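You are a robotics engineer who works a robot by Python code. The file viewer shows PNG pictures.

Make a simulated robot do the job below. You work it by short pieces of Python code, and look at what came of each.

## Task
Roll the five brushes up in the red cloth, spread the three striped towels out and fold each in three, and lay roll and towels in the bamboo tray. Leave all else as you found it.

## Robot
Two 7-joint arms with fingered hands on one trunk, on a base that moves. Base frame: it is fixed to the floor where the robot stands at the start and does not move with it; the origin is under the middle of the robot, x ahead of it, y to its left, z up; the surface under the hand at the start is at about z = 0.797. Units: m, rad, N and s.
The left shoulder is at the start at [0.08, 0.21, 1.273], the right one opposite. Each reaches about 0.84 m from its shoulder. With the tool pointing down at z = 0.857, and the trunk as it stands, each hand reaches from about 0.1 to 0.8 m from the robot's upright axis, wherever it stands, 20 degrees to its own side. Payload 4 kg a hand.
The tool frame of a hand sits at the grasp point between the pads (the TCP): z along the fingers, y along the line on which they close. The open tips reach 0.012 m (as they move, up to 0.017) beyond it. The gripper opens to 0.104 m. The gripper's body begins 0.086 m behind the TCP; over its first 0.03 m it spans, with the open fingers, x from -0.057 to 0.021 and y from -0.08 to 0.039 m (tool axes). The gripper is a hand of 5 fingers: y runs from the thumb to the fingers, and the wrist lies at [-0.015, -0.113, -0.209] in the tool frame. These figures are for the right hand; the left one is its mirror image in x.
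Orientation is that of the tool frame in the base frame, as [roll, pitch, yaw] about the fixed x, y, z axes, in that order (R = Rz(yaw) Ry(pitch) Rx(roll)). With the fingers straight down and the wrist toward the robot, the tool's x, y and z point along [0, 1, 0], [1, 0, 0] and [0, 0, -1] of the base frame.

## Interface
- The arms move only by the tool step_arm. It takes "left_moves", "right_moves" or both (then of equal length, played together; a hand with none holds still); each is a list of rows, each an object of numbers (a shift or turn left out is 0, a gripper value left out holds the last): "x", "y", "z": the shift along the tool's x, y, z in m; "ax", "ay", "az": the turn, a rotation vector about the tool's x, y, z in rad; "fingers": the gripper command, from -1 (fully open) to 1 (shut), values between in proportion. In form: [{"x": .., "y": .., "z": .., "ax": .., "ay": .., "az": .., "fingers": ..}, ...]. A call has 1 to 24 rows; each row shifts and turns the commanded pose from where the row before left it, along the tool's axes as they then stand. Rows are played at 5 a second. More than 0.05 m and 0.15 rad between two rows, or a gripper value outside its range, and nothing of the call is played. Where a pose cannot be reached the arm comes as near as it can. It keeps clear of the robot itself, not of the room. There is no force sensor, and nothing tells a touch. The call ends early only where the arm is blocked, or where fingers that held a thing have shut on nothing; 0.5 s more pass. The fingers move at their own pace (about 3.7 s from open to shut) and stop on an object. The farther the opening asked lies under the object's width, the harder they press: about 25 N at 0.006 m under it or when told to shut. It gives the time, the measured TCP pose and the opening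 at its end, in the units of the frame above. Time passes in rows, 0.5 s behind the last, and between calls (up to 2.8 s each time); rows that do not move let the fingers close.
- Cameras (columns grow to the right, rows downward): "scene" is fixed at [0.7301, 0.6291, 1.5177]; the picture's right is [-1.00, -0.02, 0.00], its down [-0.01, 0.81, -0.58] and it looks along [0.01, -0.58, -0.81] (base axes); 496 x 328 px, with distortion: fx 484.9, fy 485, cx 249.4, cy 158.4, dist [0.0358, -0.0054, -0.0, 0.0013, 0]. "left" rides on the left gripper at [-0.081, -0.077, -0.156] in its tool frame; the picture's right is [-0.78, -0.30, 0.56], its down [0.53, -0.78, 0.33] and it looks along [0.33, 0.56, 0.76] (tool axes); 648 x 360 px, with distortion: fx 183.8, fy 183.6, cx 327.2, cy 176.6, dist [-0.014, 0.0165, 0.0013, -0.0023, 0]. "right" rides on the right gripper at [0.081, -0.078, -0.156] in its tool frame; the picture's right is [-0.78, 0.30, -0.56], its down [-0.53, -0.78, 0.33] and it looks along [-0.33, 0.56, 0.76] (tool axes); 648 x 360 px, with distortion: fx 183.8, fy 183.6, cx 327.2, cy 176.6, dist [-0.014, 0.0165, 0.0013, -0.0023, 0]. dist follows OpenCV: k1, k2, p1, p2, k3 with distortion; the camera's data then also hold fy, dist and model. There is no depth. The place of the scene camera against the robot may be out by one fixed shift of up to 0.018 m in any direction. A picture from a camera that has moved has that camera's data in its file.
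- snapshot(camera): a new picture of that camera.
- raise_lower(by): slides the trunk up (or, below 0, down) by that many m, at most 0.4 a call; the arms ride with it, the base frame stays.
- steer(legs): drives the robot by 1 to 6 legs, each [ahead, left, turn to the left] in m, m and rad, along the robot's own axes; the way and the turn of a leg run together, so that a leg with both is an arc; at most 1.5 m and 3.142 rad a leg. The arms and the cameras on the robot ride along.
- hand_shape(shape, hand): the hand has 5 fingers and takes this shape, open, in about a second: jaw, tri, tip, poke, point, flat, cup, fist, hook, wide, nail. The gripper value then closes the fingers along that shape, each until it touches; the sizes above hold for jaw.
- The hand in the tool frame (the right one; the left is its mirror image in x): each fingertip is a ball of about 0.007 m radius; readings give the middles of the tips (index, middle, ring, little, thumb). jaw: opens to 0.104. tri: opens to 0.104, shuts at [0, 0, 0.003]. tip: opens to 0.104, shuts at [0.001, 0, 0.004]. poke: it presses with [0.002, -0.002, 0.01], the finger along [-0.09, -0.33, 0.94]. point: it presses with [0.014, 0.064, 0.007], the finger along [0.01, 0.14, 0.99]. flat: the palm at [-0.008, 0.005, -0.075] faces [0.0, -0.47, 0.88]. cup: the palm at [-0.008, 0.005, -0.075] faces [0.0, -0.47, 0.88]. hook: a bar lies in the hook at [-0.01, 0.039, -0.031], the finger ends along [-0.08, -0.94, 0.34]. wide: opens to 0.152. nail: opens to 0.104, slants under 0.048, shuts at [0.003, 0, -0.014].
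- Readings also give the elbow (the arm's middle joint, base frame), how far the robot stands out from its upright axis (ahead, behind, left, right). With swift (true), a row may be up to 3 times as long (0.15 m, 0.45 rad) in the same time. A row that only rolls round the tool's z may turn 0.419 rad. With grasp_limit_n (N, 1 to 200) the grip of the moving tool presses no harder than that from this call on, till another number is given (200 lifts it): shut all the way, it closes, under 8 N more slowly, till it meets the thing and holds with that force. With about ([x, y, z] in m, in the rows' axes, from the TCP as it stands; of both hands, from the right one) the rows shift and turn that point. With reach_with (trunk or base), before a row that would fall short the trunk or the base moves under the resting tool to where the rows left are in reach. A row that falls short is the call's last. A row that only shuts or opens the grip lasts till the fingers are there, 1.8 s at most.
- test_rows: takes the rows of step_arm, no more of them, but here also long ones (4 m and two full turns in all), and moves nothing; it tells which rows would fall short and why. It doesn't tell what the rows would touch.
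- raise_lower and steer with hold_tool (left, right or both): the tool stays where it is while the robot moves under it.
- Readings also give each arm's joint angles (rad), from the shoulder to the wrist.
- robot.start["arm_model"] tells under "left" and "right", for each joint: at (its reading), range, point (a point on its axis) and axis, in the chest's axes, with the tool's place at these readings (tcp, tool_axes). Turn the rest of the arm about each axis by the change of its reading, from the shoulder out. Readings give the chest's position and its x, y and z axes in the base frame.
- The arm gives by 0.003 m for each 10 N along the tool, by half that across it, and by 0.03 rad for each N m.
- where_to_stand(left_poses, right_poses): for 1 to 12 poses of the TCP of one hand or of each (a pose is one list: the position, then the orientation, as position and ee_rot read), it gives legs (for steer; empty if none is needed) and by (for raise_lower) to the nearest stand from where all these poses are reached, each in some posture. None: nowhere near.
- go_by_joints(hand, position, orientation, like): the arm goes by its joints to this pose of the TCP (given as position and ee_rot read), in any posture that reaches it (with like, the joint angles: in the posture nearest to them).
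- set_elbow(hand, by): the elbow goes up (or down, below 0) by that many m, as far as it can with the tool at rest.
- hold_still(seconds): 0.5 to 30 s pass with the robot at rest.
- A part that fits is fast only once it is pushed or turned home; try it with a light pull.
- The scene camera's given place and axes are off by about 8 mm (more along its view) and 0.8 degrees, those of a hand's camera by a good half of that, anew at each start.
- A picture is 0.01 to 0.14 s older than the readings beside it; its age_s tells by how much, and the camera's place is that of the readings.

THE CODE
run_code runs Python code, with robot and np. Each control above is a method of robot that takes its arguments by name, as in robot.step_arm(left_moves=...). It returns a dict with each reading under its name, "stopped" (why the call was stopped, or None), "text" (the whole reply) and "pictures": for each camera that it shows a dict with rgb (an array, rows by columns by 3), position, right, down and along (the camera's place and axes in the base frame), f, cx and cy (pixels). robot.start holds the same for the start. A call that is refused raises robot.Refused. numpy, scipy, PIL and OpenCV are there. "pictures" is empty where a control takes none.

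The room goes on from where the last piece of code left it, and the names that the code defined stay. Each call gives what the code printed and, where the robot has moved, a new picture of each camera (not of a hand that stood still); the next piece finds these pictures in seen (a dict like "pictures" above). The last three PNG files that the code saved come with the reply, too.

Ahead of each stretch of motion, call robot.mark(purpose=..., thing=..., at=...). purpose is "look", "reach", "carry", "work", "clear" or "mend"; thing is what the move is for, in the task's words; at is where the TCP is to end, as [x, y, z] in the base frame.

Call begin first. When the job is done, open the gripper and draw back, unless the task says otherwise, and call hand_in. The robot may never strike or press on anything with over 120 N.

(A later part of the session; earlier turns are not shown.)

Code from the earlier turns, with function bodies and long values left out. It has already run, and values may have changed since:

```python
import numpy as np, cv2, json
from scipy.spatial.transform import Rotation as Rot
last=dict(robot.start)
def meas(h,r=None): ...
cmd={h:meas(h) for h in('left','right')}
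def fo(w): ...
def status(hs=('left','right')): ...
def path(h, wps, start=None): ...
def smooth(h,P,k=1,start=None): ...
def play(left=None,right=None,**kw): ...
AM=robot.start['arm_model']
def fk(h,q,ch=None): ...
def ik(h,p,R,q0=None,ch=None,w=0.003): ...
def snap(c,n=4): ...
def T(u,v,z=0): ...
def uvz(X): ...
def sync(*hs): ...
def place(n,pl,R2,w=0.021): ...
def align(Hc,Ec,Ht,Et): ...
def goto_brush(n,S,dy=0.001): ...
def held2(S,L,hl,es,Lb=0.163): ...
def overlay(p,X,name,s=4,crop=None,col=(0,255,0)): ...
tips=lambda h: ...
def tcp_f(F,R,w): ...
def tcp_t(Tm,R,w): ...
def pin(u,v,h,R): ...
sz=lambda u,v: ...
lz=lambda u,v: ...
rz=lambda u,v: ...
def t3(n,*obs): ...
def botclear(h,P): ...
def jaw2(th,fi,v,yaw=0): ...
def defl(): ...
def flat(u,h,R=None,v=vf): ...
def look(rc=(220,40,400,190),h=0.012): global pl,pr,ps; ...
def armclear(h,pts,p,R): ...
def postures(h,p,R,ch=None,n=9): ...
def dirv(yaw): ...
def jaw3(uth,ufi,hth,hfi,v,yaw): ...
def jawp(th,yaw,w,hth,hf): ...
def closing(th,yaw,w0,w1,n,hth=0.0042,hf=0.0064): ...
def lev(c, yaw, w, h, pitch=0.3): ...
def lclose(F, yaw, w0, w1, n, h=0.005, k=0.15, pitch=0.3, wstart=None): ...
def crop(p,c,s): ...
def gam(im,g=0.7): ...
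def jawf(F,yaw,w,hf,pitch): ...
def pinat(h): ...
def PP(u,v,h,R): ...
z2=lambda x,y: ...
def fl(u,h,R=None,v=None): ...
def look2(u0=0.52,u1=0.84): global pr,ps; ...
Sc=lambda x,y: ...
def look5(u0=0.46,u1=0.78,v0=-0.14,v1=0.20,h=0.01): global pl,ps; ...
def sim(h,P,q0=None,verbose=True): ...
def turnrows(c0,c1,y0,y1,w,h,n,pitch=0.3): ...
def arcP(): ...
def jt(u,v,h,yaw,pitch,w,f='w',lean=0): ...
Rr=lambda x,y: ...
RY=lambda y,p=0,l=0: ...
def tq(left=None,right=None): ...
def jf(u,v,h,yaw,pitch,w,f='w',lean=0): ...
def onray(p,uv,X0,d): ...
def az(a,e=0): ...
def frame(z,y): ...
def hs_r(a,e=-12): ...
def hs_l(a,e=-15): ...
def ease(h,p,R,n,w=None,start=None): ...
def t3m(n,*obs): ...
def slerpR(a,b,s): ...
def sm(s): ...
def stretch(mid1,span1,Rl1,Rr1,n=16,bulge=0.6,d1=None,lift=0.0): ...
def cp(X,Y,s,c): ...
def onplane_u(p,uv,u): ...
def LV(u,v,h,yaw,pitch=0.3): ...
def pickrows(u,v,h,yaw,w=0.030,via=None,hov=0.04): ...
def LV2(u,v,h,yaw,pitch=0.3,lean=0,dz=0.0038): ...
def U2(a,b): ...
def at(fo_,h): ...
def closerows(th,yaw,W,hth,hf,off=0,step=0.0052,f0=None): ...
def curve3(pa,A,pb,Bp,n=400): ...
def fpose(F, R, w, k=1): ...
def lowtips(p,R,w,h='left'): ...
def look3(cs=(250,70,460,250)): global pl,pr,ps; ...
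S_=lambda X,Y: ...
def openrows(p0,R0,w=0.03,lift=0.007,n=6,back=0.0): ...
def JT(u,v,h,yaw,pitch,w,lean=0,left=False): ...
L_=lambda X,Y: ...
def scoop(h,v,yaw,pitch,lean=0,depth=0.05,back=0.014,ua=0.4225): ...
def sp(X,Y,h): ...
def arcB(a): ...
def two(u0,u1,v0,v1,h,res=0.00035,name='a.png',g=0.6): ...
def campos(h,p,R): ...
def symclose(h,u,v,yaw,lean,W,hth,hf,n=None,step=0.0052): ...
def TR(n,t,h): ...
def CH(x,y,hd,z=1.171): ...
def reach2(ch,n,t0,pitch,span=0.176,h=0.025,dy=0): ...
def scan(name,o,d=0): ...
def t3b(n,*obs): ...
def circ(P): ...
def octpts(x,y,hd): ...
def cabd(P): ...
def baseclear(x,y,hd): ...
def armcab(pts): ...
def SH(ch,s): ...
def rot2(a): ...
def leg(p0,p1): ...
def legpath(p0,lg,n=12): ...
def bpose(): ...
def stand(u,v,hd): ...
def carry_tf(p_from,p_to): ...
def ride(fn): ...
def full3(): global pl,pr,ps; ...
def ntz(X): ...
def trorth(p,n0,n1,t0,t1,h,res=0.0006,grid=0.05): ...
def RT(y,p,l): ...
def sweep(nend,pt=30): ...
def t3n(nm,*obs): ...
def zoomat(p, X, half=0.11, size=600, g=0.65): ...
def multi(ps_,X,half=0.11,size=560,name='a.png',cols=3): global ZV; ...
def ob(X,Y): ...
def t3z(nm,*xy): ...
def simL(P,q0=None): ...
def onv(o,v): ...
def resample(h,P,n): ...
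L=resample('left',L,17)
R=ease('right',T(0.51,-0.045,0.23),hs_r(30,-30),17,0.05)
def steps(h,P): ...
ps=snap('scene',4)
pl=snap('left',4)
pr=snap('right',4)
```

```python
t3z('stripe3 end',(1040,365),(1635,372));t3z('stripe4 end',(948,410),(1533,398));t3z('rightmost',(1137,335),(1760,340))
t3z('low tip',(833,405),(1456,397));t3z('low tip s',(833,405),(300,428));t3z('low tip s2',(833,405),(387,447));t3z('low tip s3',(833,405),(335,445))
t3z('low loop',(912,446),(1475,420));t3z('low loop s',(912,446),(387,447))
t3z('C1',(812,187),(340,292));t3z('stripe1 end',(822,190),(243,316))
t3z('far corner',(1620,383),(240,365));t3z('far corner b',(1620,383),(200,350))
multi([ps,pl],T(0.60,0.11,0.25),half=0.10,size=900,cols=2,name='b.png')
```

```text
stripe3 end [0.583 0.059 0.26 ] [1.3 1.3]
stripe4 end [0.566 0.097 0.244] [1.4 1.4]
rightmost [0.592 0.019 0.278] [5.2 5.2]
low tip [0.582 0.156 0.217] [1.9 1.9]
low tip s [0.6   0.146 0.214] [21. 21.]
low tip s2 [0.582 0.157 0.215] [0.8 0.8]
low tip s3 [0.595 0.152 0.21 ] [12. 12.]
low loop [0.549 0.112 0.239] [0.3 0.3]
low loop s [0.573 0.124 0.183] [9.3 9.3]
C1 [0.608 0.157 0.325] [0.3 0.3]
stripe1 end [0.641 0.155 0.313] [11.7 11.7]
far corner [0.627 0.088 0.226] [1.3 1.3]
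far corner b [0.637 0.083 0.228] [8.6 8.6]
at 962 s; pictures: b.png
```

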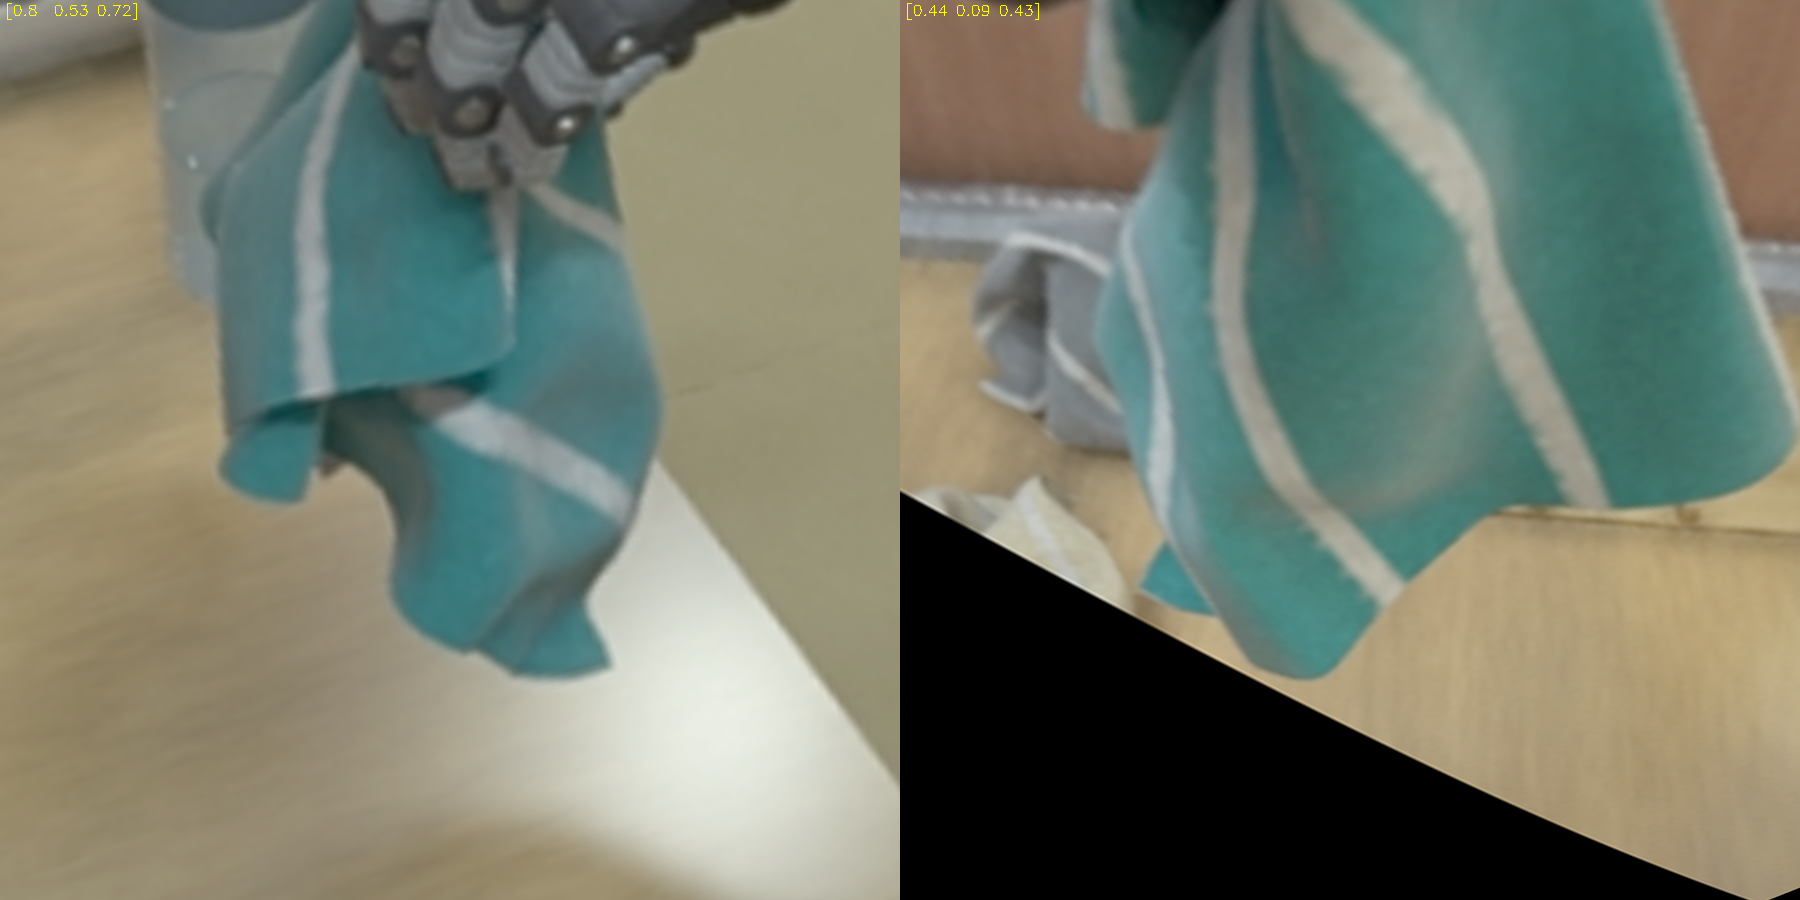

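```python
Rl1=RY(-88,42,0);pL=T(0.55,0.15,0.40)
L=ease('left',pL,Rl1,13);R=ease('right',T(0.53,0.005,0.30),hs_r(62,-12),13,0.045)
print(tq(left=L,right=R),steps('left',L),steps('right',R));simL(L);q=sim('right',R);print(uvz(fk('right',q)[2][3]))
```

```text
(True, 'every row is in reach') (0.006, 0.122) (0.008, 0.061)
L err 0.0000 cab 0.208 margin 0.09 elbow [0.34 0.3  0.28] [ 0.36  1.33 -0.03  0.89  1.62 -1.92 -0.95]
err 0.0000 bottle 0.116 margin 0.43 elbow_h 0.11 q [-1.08  0.56  0.89  2.03  0.09 -1.06  0.95]
[ 0.1268 -0.0794  0.1142]
at 962 s; pictures: scene
```

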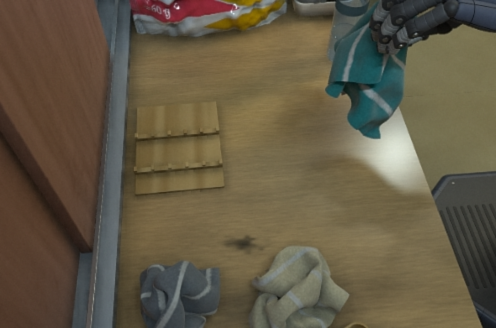

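```python
Rl1=RY(-82,45,0);pL=T(0.545,0.15,0.39)
L=ease('left',pL,Rl1,12);R=ease('right',T(0.53,0.005,0.295),hs_r(62,-12),12,0.045)
print(tq(left=L,right=R),steps('left',L),steps('right',R));simL(L)
robot.mark(purpose='reach',thing='teal striped towel, a hanging corner',at=list(R[-1][0]))
play(left=L,right=R)
def hang(X,half=0.13,size=620):
    global ps,pl,pr
    ps=snap('scene',3);pl=snap('left',3);pr=snap('right',3);multi([ps,pl,pr],X,half=half,size=size,cols=3)
hang(T(0.55,0.13,0.30));status()
```

```text
(True, 'every row is in reach') (0.007, 0.121) (0.009, 0.066)
L err 0.0000 cab 0.207 margin 0.18 elbow [0.33 0.3  0.25] [ 0.38  1.2  -0.02  1.07  1.62 -1.83 -0.88]
left p [0.5256 0.2113 1.1862] err mm [ 1.1  0.6 -0.8] rot [-0.1 -0.1 -0.4] open 0.0063 elbow [0.286, 0.344, 1.045] q [0.403, 1.199, -0.056, 1.084, 1.658, -1.805, -0.867]
right p [0.5253 0.0614 1.0904] err mm [-0.7 -3.6 -1.6] rot [0.1 0.3 0.2] open 0.0453 elbow [0.13, -0.074, 0.905] q [-1.08, 0.518, 0.901, 2.046, 0.122, -1.04, 0.962]
t 964.9 stopped None chest [-0.0057, -0.006, 1.172]
at 966 s; pictures: scene, right, left, a.png
```

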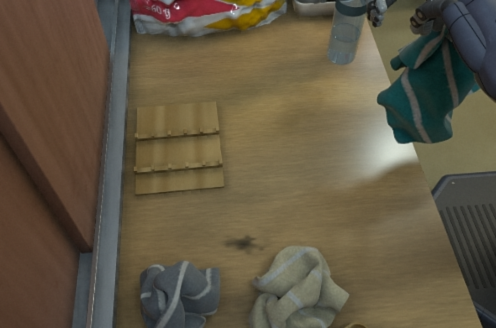

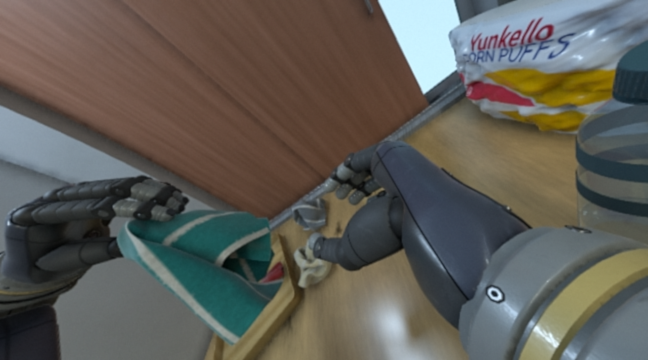

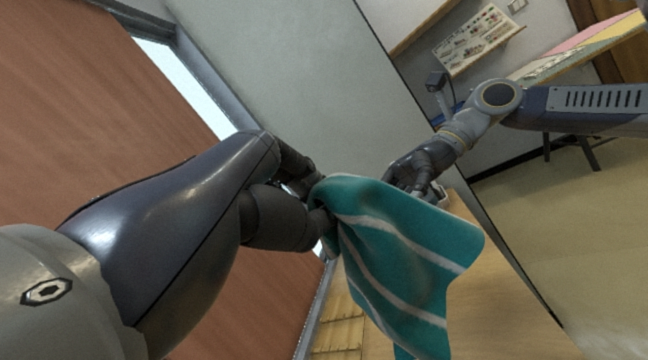

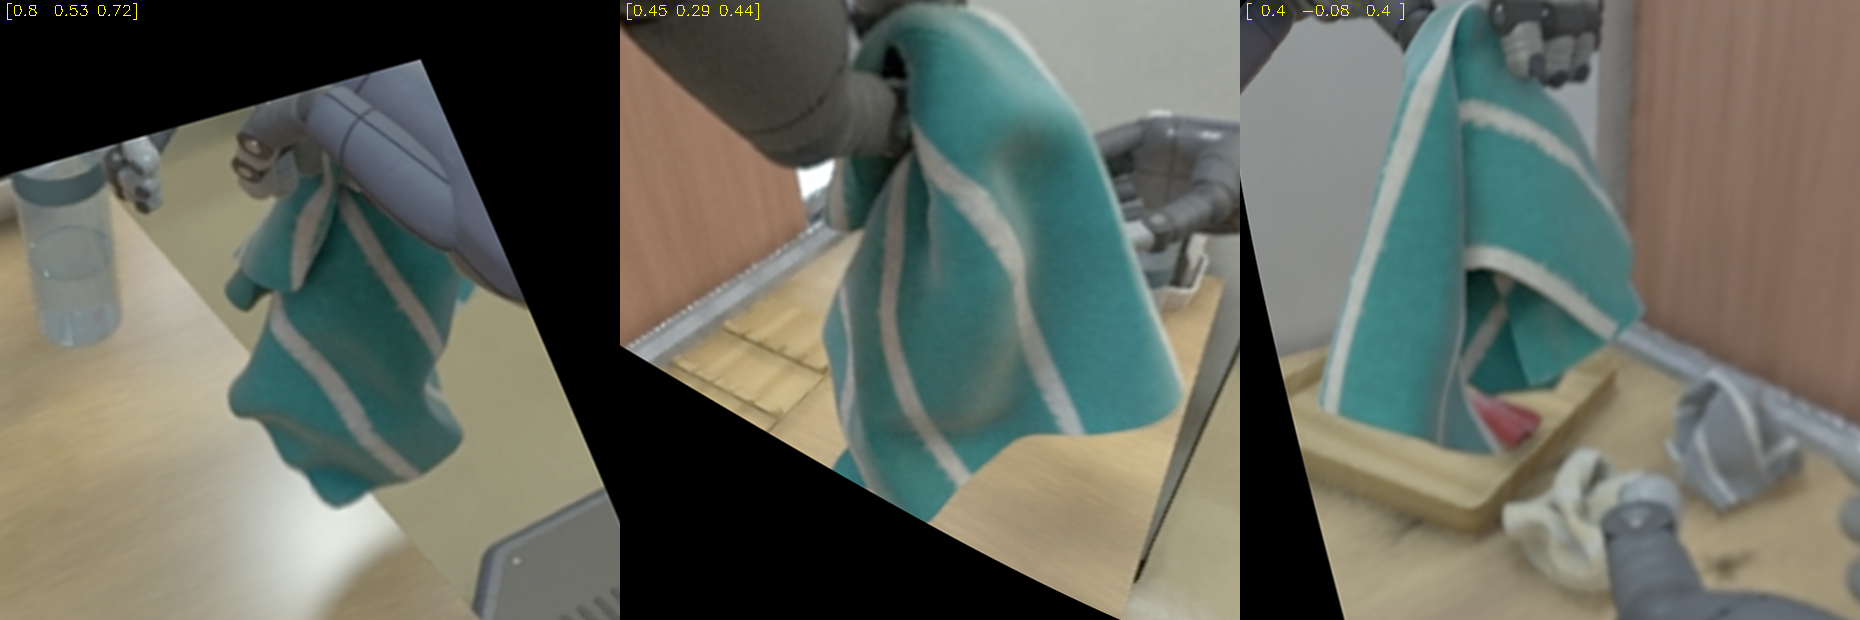

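```python
for s_ in [(232,290),(243,311),(237,262),(297,290),(228,402)]:
    t3z(str(s_)+' vs corner',(1612,340),s_);t3z(str(s_)+' vs bulge',(1642,312),s_)
multi([ps,pr],T(0.56,0.12,0.30),half=0.075,size=900,cols=2,name='b.png')
```

```text
(232, 290) vs corner [0.565 0.1   0.294] [4.8 4.8]
(232, 290) vs bulge [0.574 0.102 0.302] [2.1 2.1]
(243, 311) vs corner [0.568 0.107 0.29 ] [1.6 1.6]
(243, 311) vs bulge [0.577 0.11  0.298] [5.4 5.4]
(237, 262) vs corner [0.557 0.09  0.3  ] [4.9 4.9]
(237, 262) vs bulge [0.566 0.093 0.307] [1.7 1.7]
(297, 290) vs corner [0.551 0.104 0.294] [9. 9.]
(297, 290) vs bulge [0.559 0.106 0.302] [15.5 15.5]
(228, 402) vs corner [0.593 0.136 0.273] [1.2 1.2]
(228, 402) vs bulge [0.603 0.139 0.282] [6.8 6.8]
at 966 s; pictures: b.png
```

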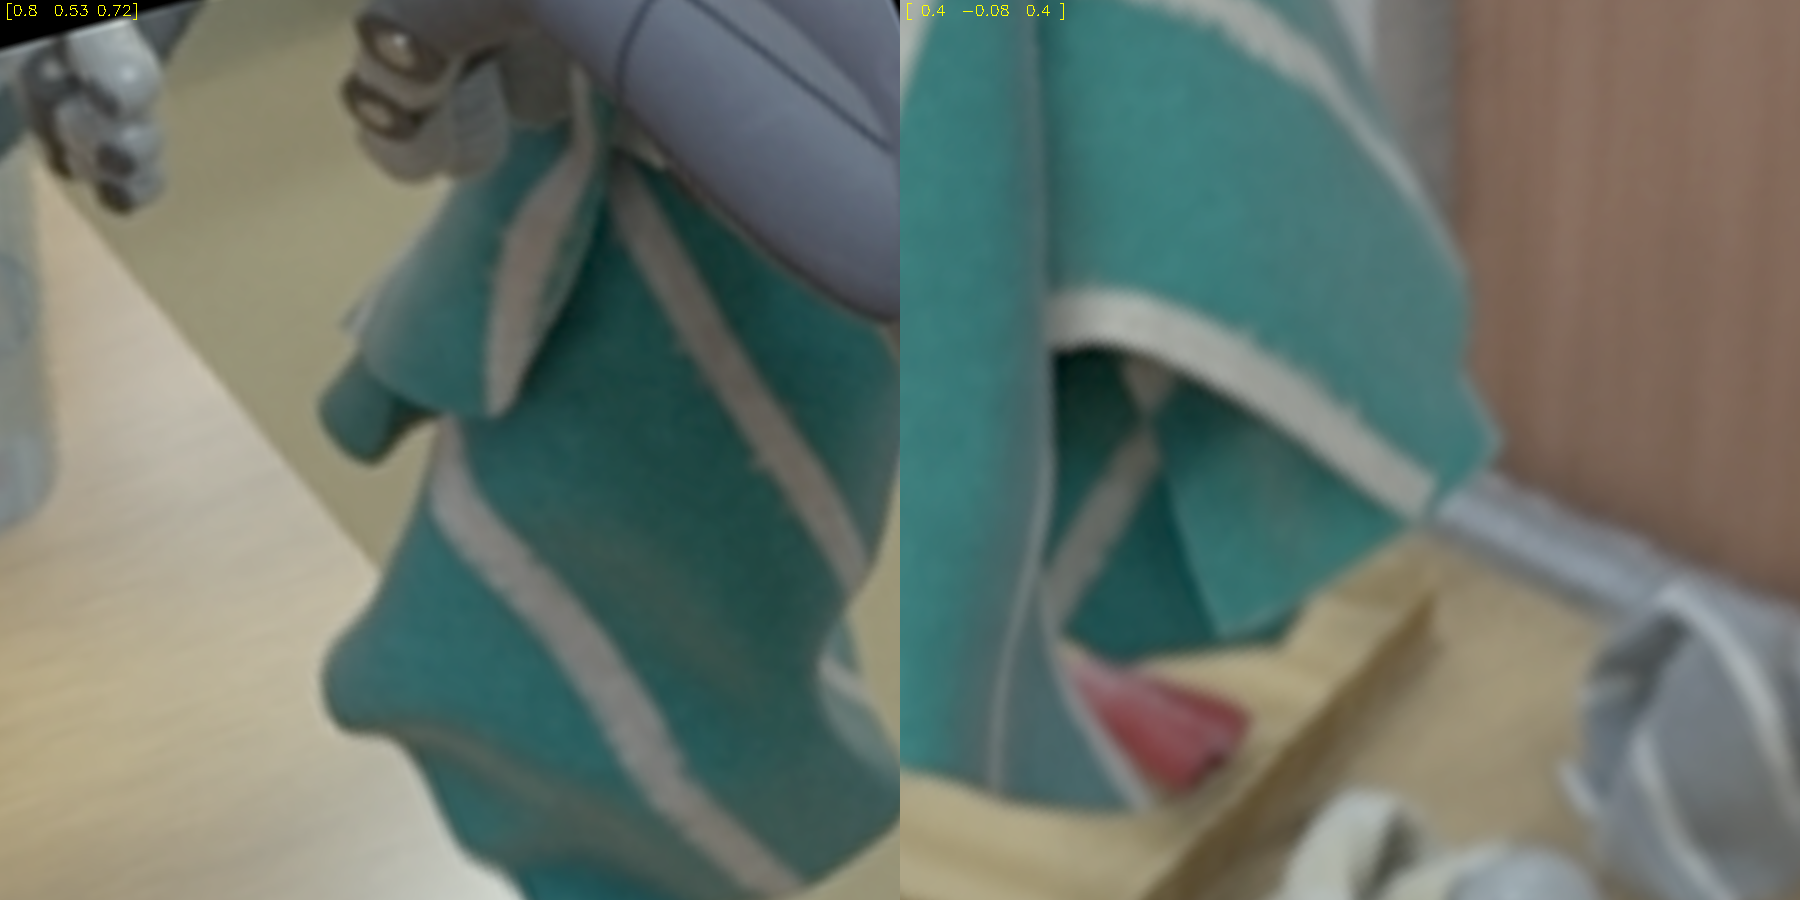

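```python
t3z('C1',(340,325),(1425,520));t3z('C1b',(342,322),(1438,485));t3z('lobe',(322,410),(1500,440));t3z('lobe b',(370,462),(1500,440))
t3z('stripe end',(365,340),(1463,290));t3z('stripe end b',(380,370),(1463,290));t3z('edge mid',(355,335),(1466,370))
print(curve3(ps,[ob(*x)[1] for x in [(380,285),(410,245),(450,195)]],pr,[ob(*x)[1] for x in [(1425,520),(1465,370),(1463,280),(1420,200),(1370,120),(1310,10)]]))
for xy in [(1425,520),(1330,470),(1230,405),(1130,350),(1055,345)]:
    print(xy,[onv(ob(*xy),v)[[0,2]] for v in (0.075,0.09,0.105)])
```

```text
C1 [0.556 0.088 0.301] [5.9 5.9]
C1b [0.559 0.09  0.305] [4.4 4.4]
lobe [0.576 0.102 0.303] [1.3 1.3]
lobe b [0.577 0.11  0.299] [6.3 6.3]
stripe end [0.575 0.113 0.326] [2.7 2.7]
stripe end b [0.577 0.118 0.324] [4.5 4.5]
edge mid [0.569 0.103 0.317] [0.8 0.8]
[[0.574 0.123 0.343 0.   ]
 [0.57  0.125 0.351 0.   ]
 [0.565 0.129 0.362 0.   ]]
(1425, 520) [array([0.5373, 0.3095]), array([0.5506, 0.3004]), array([0.5638, 0.2913])]
(1330, 470) [array([0.5208, 0.3212]), array([0.5325, 0.3133]), array([0.5442, 0.3053])]
(1230, 405) [array([0.5055, 0.3338]), array([0.5158, 0.327 ]), array([0.526 , 0.3202])]
(1130, 350) [array([0.492 , 0.3436]), array([0.5009, 0.3378]), array([0.5099, 0.332 ])]
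(1055, 345) [array([0.4825, 0.3462]), array([0.4905, 0.3406]), array([0.4985, 0.335 ])]
at 966 s; pictures: none, as the robot has not moved
```

```python
def hr(a,e,roll):
    z=az(a,e);y0=az(a-90);y1=np.cross(y0,z);y1=y1*np.sign(y1[2]);r=np.radians(roll);return frame(z,y0*np.cos(r)+y1*np.sin(r))
def hl(a,e,roll):
    z=az(a,e);y0=az(a+90);y1=np.cross(y0,z);y1=y1*np.sign(y1[2]);r=np.radians(roll);return frame(z,y0*np.cos(r)+y1*np.sin(r))
PRa=pr
Rc=hr(66,5,48);G=T(0.5445,0.0995,0.321)
R=ease('right',G-Rc[:,2]*0.05,Rc,9,0.045);print(tq(right=R),steps('right',R));sim('right',R)
play(right=R);ps=snap('scene',2);pl=snap('left',2);pr=snap('right',3);multi([PRa,pr,pl],T(0.545,0.095,0.31),half=0.07,size=620,cols=3);status(['right'])
```

```text
(True, 'every row is in reach') (0.007, 0.124)
err 0.0001 bottle 0.113 margin 0.54 elbow_h 0.08 q [-0.92  0.33  0.7   1.66  1.87 -0.49 -0.98]
right p [0.5136 0.1093 1.1121] err mm [-1.2 -3.7 -1.5] rot [ 0.1  0.2 -0. ] open 0.0453 elbow [0.127, -0.147, 0.88] q [-0.801, 0.288, 0.555, 1.674, 1.951, -0.463, -1.018]
t 968.0 stopped None chest [-0.0056, -0.0061, 1.1725]
at 968 s; pictures: scene, right, a.png
```

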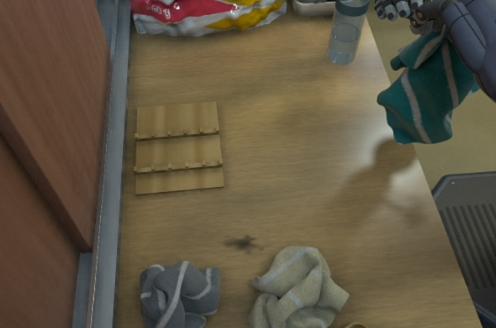

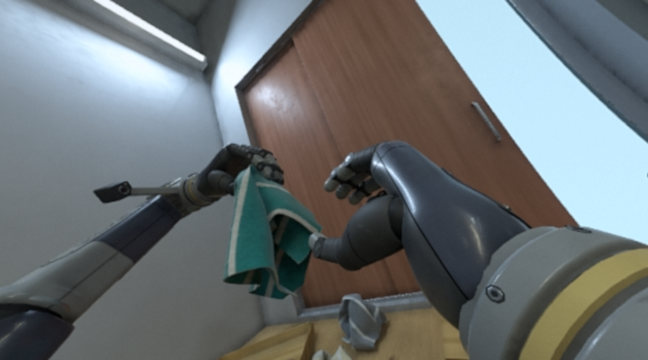

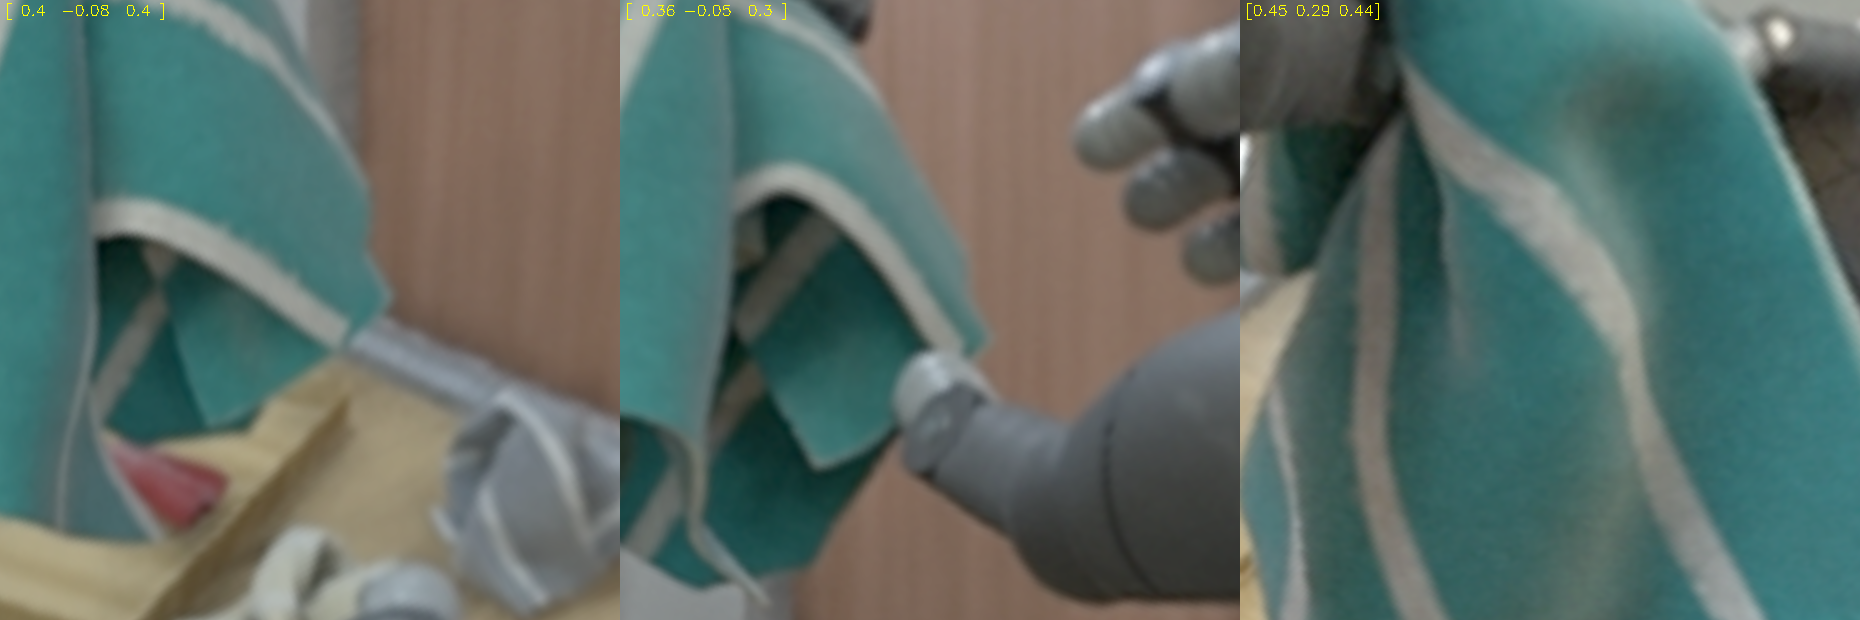

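```python
t3z('C1 inner',(352,322),(965,350));t3z('lobe',(392,298),(992,336));t3z('C2',(163,540),(768,603));t3z('C4',(212,428),(818,470))
print(curve3(PRa,[ob(*x)[1] for x in [(340,330),(300,305),(250,272),(200,240),(150,218),(105,217)]],pr,[ob(*x)[1] for x in [(962,362),(925,315),(880,250),(835,200),(790,178),(750,190),(735,205)]]))
print(curve3(PRa,[ob(*x)[1] for x in [(365,190),(330,130),(270,65),(220,20)]],pr,[ob(*x)[1] for x in [(970,275),(930,190),(880,105),(830,55),(770,10)]]))
print([uvz(t).round(3) for t in tips('right')])
```

```text
C1 inner [0.561 0.097 0.301] [0.8 0.8]
lobe [0.574 0.097 0.305] [0.3 0.3]
C2 [0.519 0.12  0.246] [0.7 0.7]
C4 [0.534 0.119 0.273] [0.3 0.3]
[[0.556 0.097 0.301 0.   ]
 [0.544 0.097 0.311 0.   ]
 [0.53  0.097 0.322 0.   ]
 [0.519 0.099 0.331 0.   ]
 [0.511 0.105 0.336 0.   ]
 [0.51  0.122 0.332 0.001]]
[[0.574 0.109 0.329 0.   ]
 [0.566 0.113 0.345 0.   ]
 [0.55  0.115 0.362 0.   ]
 [0.541 0.121 0.371 0.   ]]
[array([0.538, 0.046, 0.341]), array([0.549, 0.04 , 0.33 ]), array([0.558, 0.033, 0.319]), array([0.566, 0.018, 0.31 ]), array([0.507, 0.063, 0.294])]
at 968 s; pictures: none, as the robot has not moved
```

```python
Rc=hr(66,22,48);G=T(0.552,0.103,0.322);ER=meas('right')[0]-cmd['right'][0]
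R=smooth('right',path('right',[(G-ER-Rc[:,2]*0.035,Rc,0.036,4),(G-ER+Rc[:,2]*0.001,Rc,0.036,4)]),1)
R+=[(R[-1][0],Rc,fo(w) if w>0.0125 else 1.0) for w in (0.031,0.026,0.021,0.016,0.01,0,0,0)]
print(tq(right=R),steps('right',R));sim('right',R)
play(right=R,grasp_limit_n=18);hang(T(0.545,0.11,0.32),half=0.08);status()
```

```text
(True, 'every row is in reach') (0.009, 0.074)
err 0.0000 bottle 0.118 margin 0.41 elbow_h 0.09 q [-1.02  0.59  0.82  1.22  2.43 -0.77 -1.63]
left p [0.5261 0.2117 1.1864] err mm [ 1.6  1.  -0.6] rot [-0.  -0.2 -0.4] open 0.0063 elbow [0.286, 0.344, 1.045] q [0.403, 1.199, -0.058, 1.084, 1.656, -1.805, -0.867]
right p [0.5368 0.166  1.1202] err mm [-1.4 -3.4 -0.7] rot [-0.1 -0.   0.2] open 0.006 elbow [0.145, -0.068, 0.911] q [-1.014, 0.562, 0.796, 1.25, 2.464, -0.75, -1.639]
t 973.0 stopped None chest [-0.0056, -0.0058, 1.1725]
at 973 s; pictures: scene, right, a.png
```

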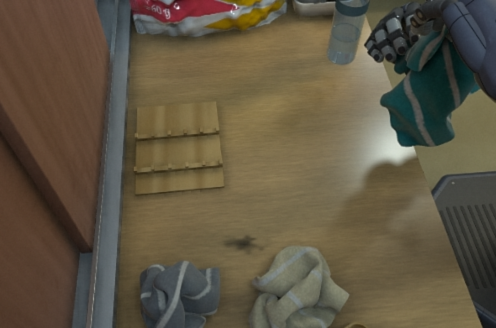

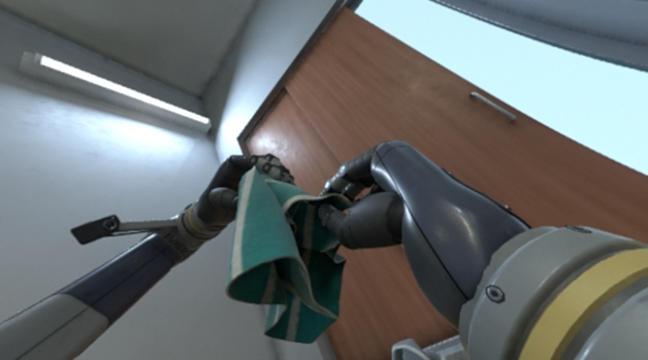

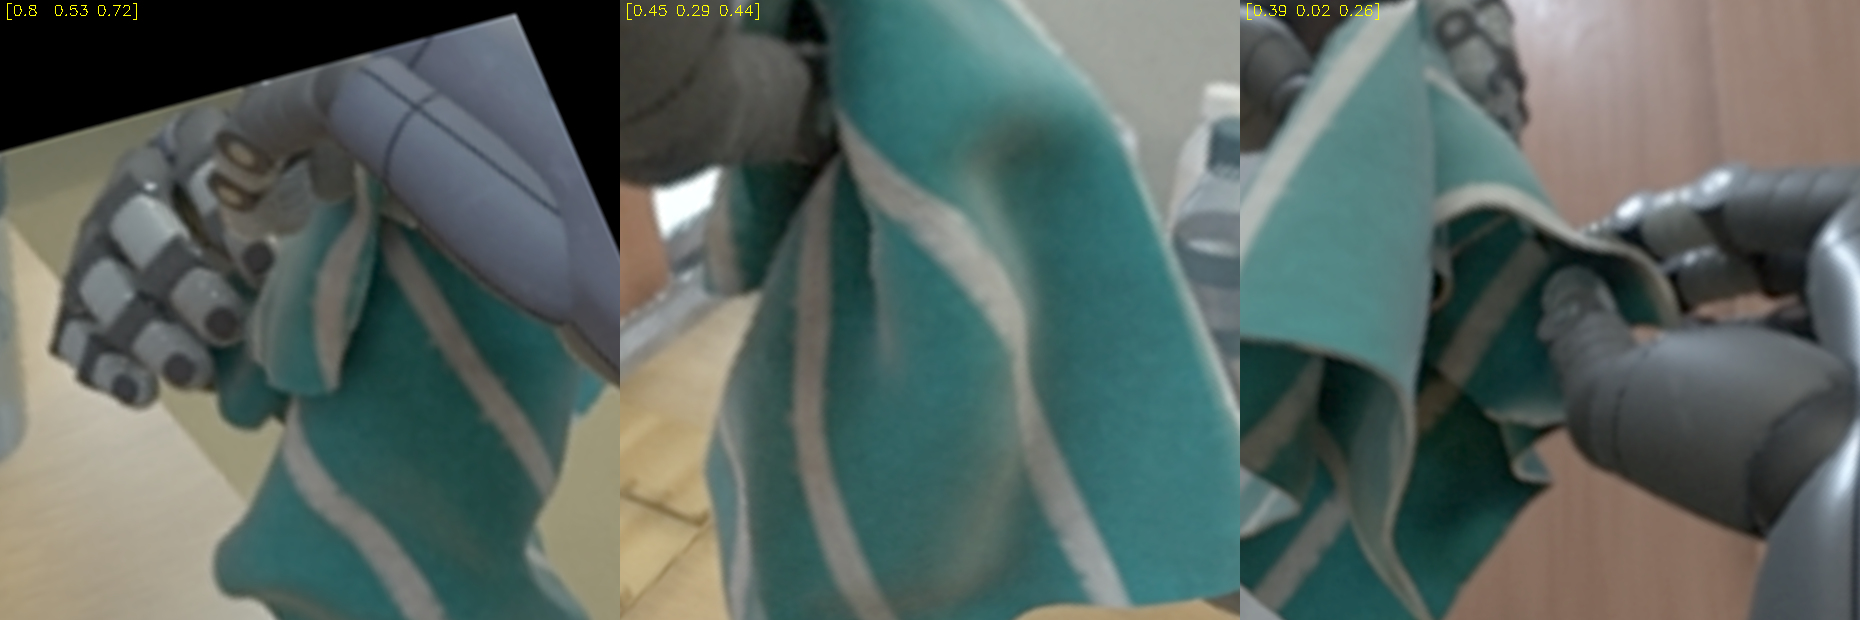

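```python
p,R_=cmd['left'][:2]
L=[(p-R_[:,2]*0.004*i,R_,fo(0.045)) for i in range(6)]
L+=smooth('left',path('left',[(T(0.535,0.225,0.40),RY(-72,45,0),0.045,4),(T(0.50,0.24,0.32),RY(-50,48,0),0.045,5),(T(0.47,0.19,0.235),RY(-32,52,0),0.045,6)],start=L[-1][:2]),1,start=L[-1][:2])
p,R_=cmd['right'][:2];Rr1=RY(12,58,0)
R=[(p,R_,None)]*6+ease('right',T(0.56,0.0,0.385),Rr1,15)
print(tq(left=L,right=R),steps('left',L),steps('right',R));simL(L);sim('right',R)
```

```text
(True, 'every row is in reach') (0.018, 0.077) (0.01, 0.119)
L err 0.0000 cab 0.171 margin 0.18 elbow [0.09 0.21 0.08] [ 0.52  0.12  0.03  2.11  1.25 -1.22 -0.85]
err 0.0001 bottle 0.139 margin 0.41 elbow_h 0.10 q [-1.27  0.96  0.93  1.95 -0.33 -0.78 -0.53]
at 973 s; pictures: scene
```

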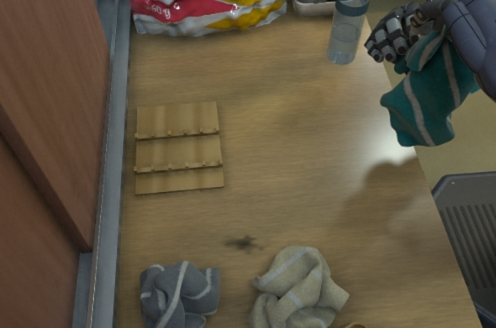

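```python
robot.mark(purpose='reach',thing='teal striped towel, the second corner',at=list(L[-1][0]))
play(left=L,right=R);hang(T(0.57,0.02,0.24),half=0.17);status()
```

```text
left p [0.4455 0.2415 1.0313] err mm [ 0.  -0.5 -0.7] rot [ 0.5 -0.1 -0.2] open 0.0444 elbow [0.0619, 0.219, 0.872] q [0.525, 0.12, 0.021, 2.121, 1.241, -1.223, -0.834]
right p [0.5548 0.0593 1.1802] err mm [-1.6 -4.1 -1.8] rot [-0.2  0.1  0.2] open 0.0042 elbow [0.168, -0.028, 0.943] q [-1.014, 0.759, 0.592, 1.972, -0.365, -0.878, -0.199]
t 979.1 stopped None chest [-0.0066, -0.0061, 1.1717]
at 980 s; pictures: scene, right, left, a.png
```

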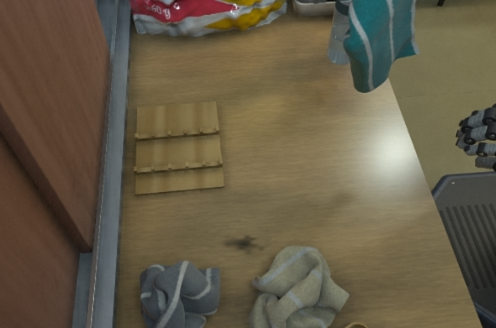

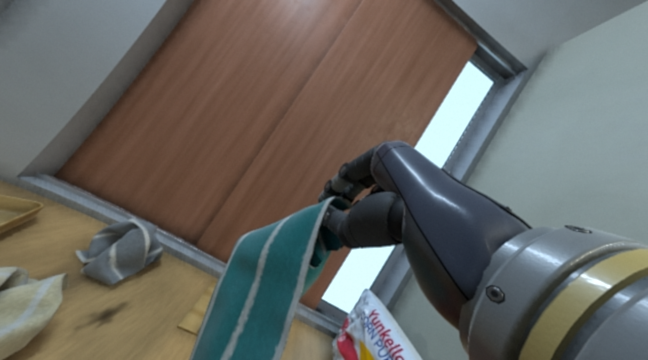

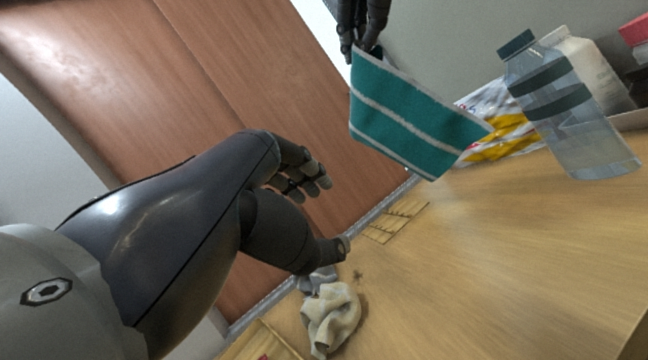

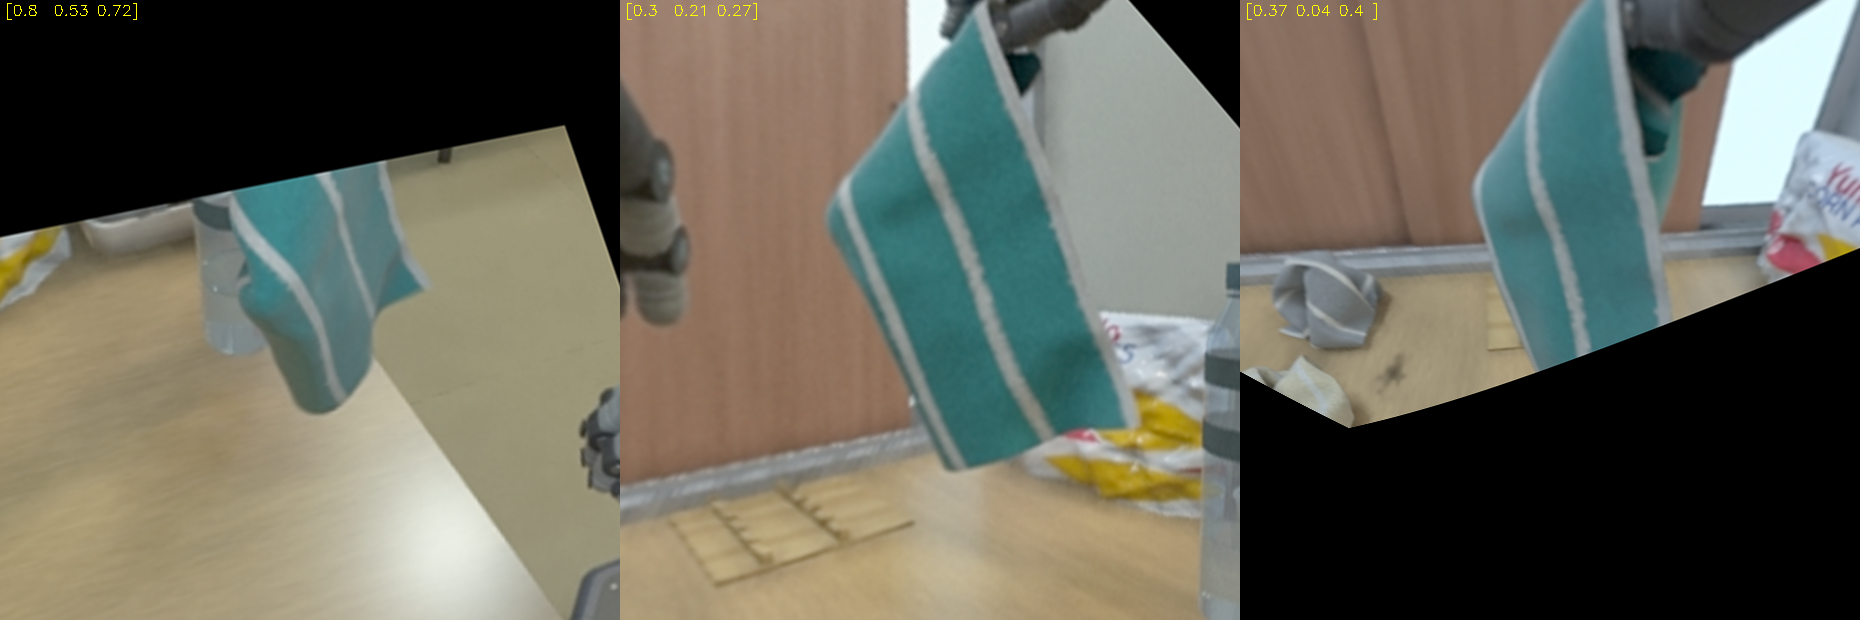

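```python
t3z('C2',(431,288),(1138,425));t3z('stripe1 end',(376,312),(1047,437));t3z('stripe2 end',(340,402),(960,468));t3z('bulge',(838,205),(1476,185))
multi([pl,pr],T(0.56,0.0,0.34),half=0.07,size=900,cols=2,name='b.png');print(last['right_fingertips'])
```

```text
C2 [ 0.468 -0.023  0.19 ] [2. 2.]
stripe1 end [ 0.51  -0.015  0.182] [5.7 5.7]
stripe2 end [0.548 0.016 0.156] [0.1 0.1]
bulge [0.607 0.056 0.297] [0.3 0.3]
[[0.0066, 0.0109, 0.004], [-0.0111, 0.0094, 0.0034], [-0.028, 0.004, -0.0004], [-0.0425, 0.007, -0.0125], [0.0025, -0.0002, -0.0002]]
at 980 s; pictures: b.png
```

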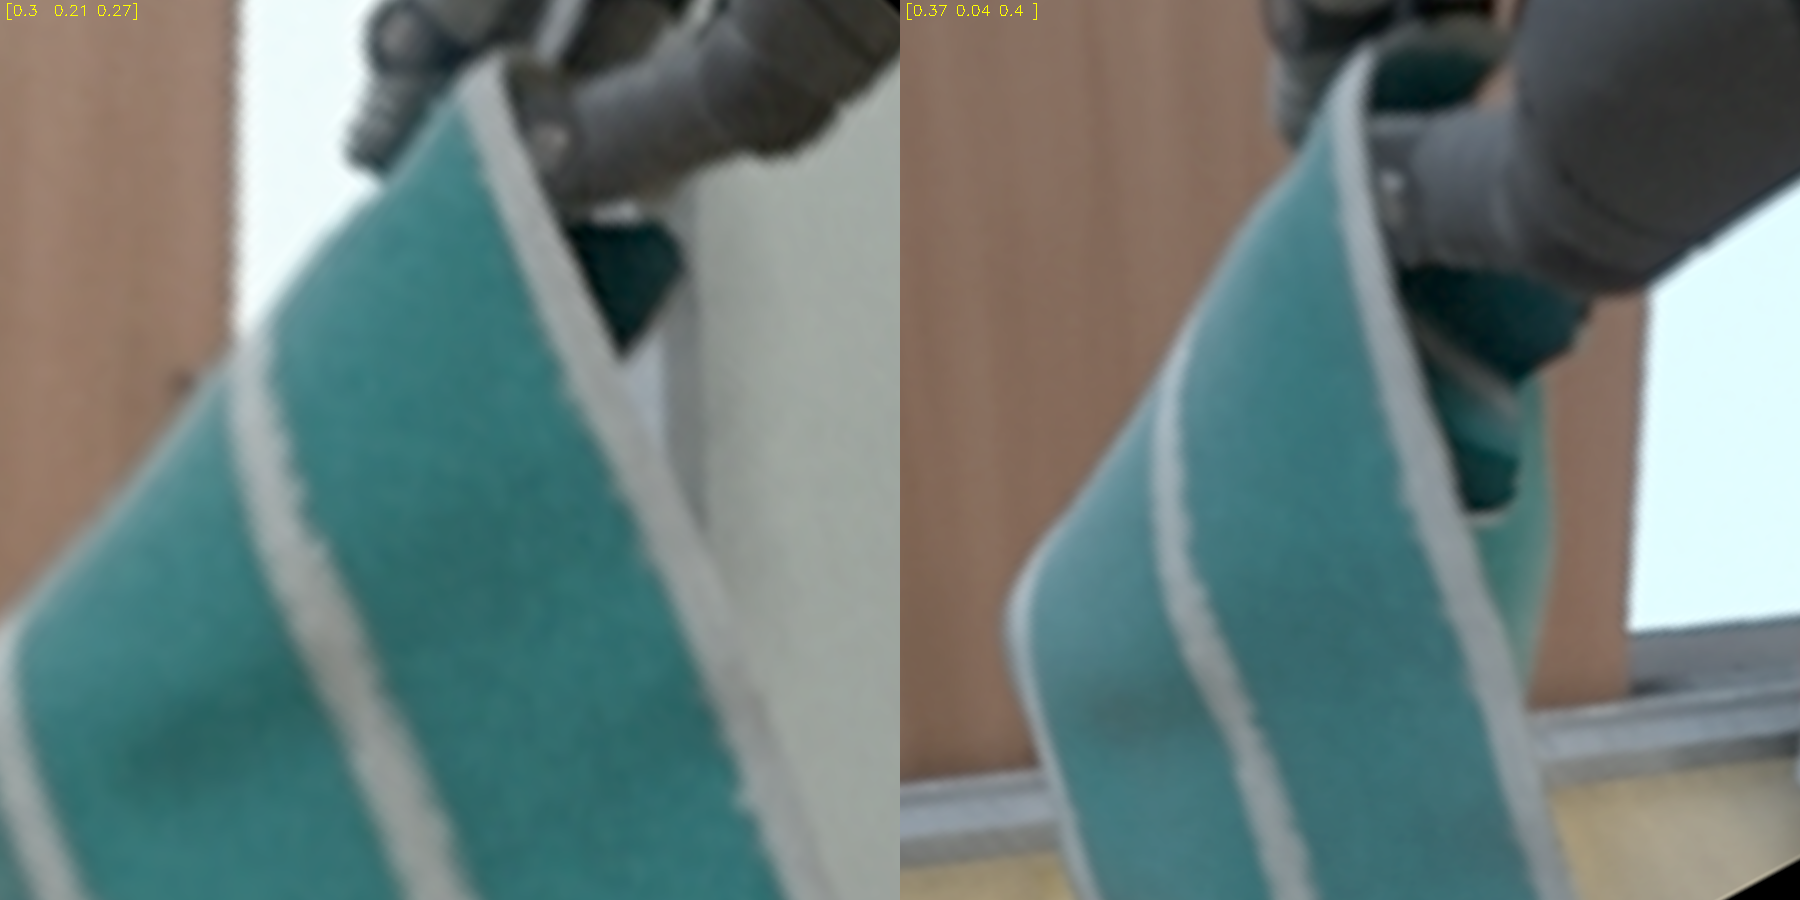

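```python
Rr2=RY(0,58,0);pR=T(0.62,0.07,0.385)
C2=T(0.468,-0.023,0.19);Rz=Rr2@cmd['right'][1].T;C2n=pR+Rz@(C2-cmd['right'][0]);eb=Rz@(T(0.42,0.11,0.9)-T(0,0,0));es=Rz@(T(0.96,0.18,-0.18)-T(0,0,0))
G=C2n+0.017*(eb+es);Rc=hl(-6,-15,18);print(uvz(C2n),uvz(G))
R=ease('right',pR,Rr2,13);L=ease('left',G-Rc[:,2]*0.065,Rc,13,0.04)
print(tq(left=L,right=R),steps('left',L),steps('right',R));simL(L);sim('right',R)
print(uvz(campos('left',*L[-1][:2])),uvz(campos('right',*R[-1][:2])))
```

```text
[0.5252 0.0666 0.19  ] [0.5492 0.0666 0.2022]
(False, 'left hand would fall short: row 11 (row 11: the arm would meet the other arm; short by 0.009 m and 0.122 rad; the last pose is in reach with the trunk moved by 0.05 m; with reach_with the robot looks for a place from whi') (0.011, 0.149) (0.009, 0.02)
L err 0.0001 cab 0.194 margin 0.07 elbow [-0.04 -0.04  0.24] [ 1.24 -1.08 -1.31  1.88  0.46  0.45 -0.29]
err 0.0000 bottle 0.196 margin 0.64 elbow_h 0.15 q [-1.13  1.    0.63  1.48 -1.15 -0.64  0.35]
[ 0.3403 -0.0103  0.3109] [0.4469 0.151  0.4024]
at 981 s; pictures: scene
```

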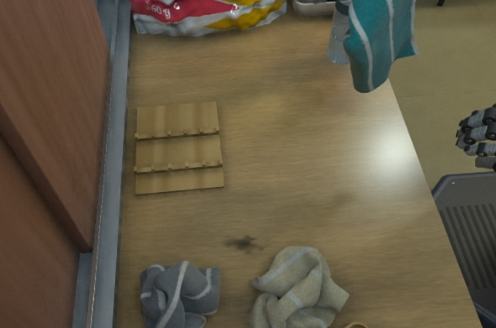

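```python
def follow(h,P,q0=None):
    q=np.array(q0 if q0 is not None else last[h+'_joint angles'],float);lo,hi=np.array(AM[h]['range']).T;marg=9;w=0
    for p,R_,_ in P:
        q,e,er,pts=ik(h,p,R_,q);marg=min(marg,(q-lo).min(),(hi-q).min());w=max(w,e)
    return q,w,marg,pts
def body(h,pts,p,R):
    s=-1 if h=='left' else 1;out=[]
    for a,b,r in((pts[1],pts[3],0.06),(pts[3],pts[5],0.05),(pts[5],p+R@np.array([-0.015*s,-0.03,-0.1]),0.045),(p+R@np.array([-0.015*s,0,-0.09]),p+R@np.array([-0.015*s,0,-0.02]),0.04)):
        out+=[(a+(b-a)*t,r) for t in np.linspace(0,1,6)]
    out.append((campos(h,p,R),0.028));return out
def gap(A,B): return min(np.linalg.norm(a-b)-ra-rb for a,ra in A for b,rb in B)
n0=T(-0.18,0.94,-0.03)-T(0,0,0);eb0=T(0.42,0.11,0.9)-T(0,0,0);es0=T(0.96,0.18,-0.18)-T(0,0,0)
res=[]
for (u,v,h) in [(0.62,0.07,0.385),(0.66,0.12,0.385),(0.64,0.14,0.36)]:
  for yr in (12,-5,-20):
    Rr2=RY(yr,58,0);pR=T(u,v,h);Rz=Rr2@cmd['right'][1].T;G=pR+Rz@(C2+0.017*(eb0+es0)-cmd['right'][0])
    qr,er,mr,ptr=follow('right',ease('right',pR,Rr2,3));Br=body('right',ptr,pR,Rr2)
    if er>0.001: continue
    for a in (yr-5,yr-20,yr-35):
      for e,ro in ((-30,0),(-15,25),(10,25),(-40,30)):
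        Rc=hl(a,e,ro);m=np.degrees(np.arccos(Rc[:,1]@(Rz@n0)/np.linalg.norm(n0)))
        if m>42: continue
        ql,el,ml,ptl=follow('left',ease('left',G,Rc,4));res.append((round(min(ml,0.5)+min(gap(body('left',ptl,G,Rc),Br),0.05)*8-m/150-0.2*np.abs(ql-last['left_joint angles']).max(),2),(u,v,h),yr,a,e,ro,round(m),round(ml,2),round(gap(body('left',ptl,G,Rc),Br),3),ql.round(1).tolist(),uvz(ptl[3]).round(2).tolist()))
res.sort(reverse=True)
for r_ in res[:8]: print(r_)
```

```text
(np.float64(0.43), (0.66, 0.12, 0.385), -20, -55, 10, 25, 39, np.float64(0.56), np.float64(0.092), [0.1, 0.2, -0.0, 1.4, 2.3, -0.6, -0.9], [0.1, 0.21, 0.08])
(np.float64(0.43), (0.64, 0.14, 0.36), -20, -55, 10, 25, 39, np.float64(0.54), np.float64(0.095), [0.2, 0.1, -0.0, 1.4, 2.3, -0.7, -0.9], [0.09, 0.21, 0.07])
(np.float64(0.25), (0.66, 0.12, 0.385), 12, -23, 10, 25, 39, np.float64(0.53), np.float64(0.055), [0.0, 0.2, -0.4, 1.5, 1.1, 0.7, 0.2], [0.1, 0.21, 0.08])
(np.float64(0.25), (0.62, 0.07, 0.385), -20, -55, 10, 25, 39, np.float64(0.36), np.float64(0.071), [0.2, 0.0, -0.2, 1.6, 2.5, -0.5, -1.1], [0.06, 0.21, 0.07])
(np.float64(0.17), (0.64, 0.14, 0.36), -20, -40, -15, 25, 36, np.float64(0.51), np.float64(0.018), [0.3, 0.0, -0.2, 1.8, 0.8, -0.3, 0.3], [0.06, 0.2, 0.07])
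(np.float64(0.15), (0.66, 0.12, 0.385), 12, 7, 10, 25, 26, np.float64(0.5), np.float64(0.042), [-0.6, 0.4, 0.1, 1.1, 1.1, 1.3, -0.1], [0.15, 0.14, 0.09])
(np.float64(0.14), (0.62, 0.07, 0.385), -20, -40, 10, 25, 30, np.float64(0.26), np.float64(0.046), [1.4, -0.3, -1.4, 1.6, 2.6, -0.4, -1.5], [0.04, 0.12, 0.09])
(np.float64(0.11), (0.62, 0.07, 0.385), 12, -23, 10, 25, 39, np.float64(0.5), np.float64(0.036), [-0.1, 0.1, -0.5, 1.5, 1.1, 0.9, 0.0], [0.09, 0.21, 0.07])
at 981 s; pictures: none, as the robot has not moved
```

```python
Rr2=RY(-18,58,0);pR=T(0.655,0.11,0.385);Rz=Rr2@cmd['right'][1].T;G=pR+Rz@(C2+0.017*(eb0+es0)-cmd['right'][0]);Rc=hl(-46,4,24)
R=ease('right',pR,Rr2,12);L=ease('left',G-Rc[:,2]*0.06,Rc,12,0.04)
ok=tq(left=L,right=R);print(ok,steps('left',L),steps('right',R),uvz(G));simL(L);sim('right',R)
if ok[0] and steps('left',L)[1]<0.15:
    play(left=L,right=R);hang(G,half=0.12);status()
```

```text
(True, 'every row is in reach') (0.009, 0.135) (0.015, 0.054) [0.5866 0.1286 0.2022]
L err 0.0000 cab 0.189 margin 0.48 elbow [0.04 0.2  0.08] [ 0.36 -0.04 -0.16  1.7   2.11 -0.42 -0.77]
err 0.0000 bottle 0.199 margin 0.65 elbow_h 0.15 q [-0.99  1.21  0.38  0.88 -1.76 -1.    1.08]
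left p [0.523  0.2328 0.9936] err mm [ 0.9  0.5 -1.5] rot [-0.2  0.  -0.3] open 0.0402 elbow [0.017, 0.198, 0.874] q [0.34, -0.045, -0.15, 1.707, 2.124, -0.421, -0.782]
right p [0.6367 0.1791 1.1814] err mm [-1.6 -4.3 -0.6] rot [0.2 0.3 0.1] open 0.0042 elbow [0.198, 0.044, 1.046] q [-1.037, 1.196, 0.466, 0.939, -1.817, -0.956, 1.058]
t 984.1 stopped None chest [-0.0062, -0.0056, 1.1723]
at 985 s; pictures: scene, right, left, a.png
```

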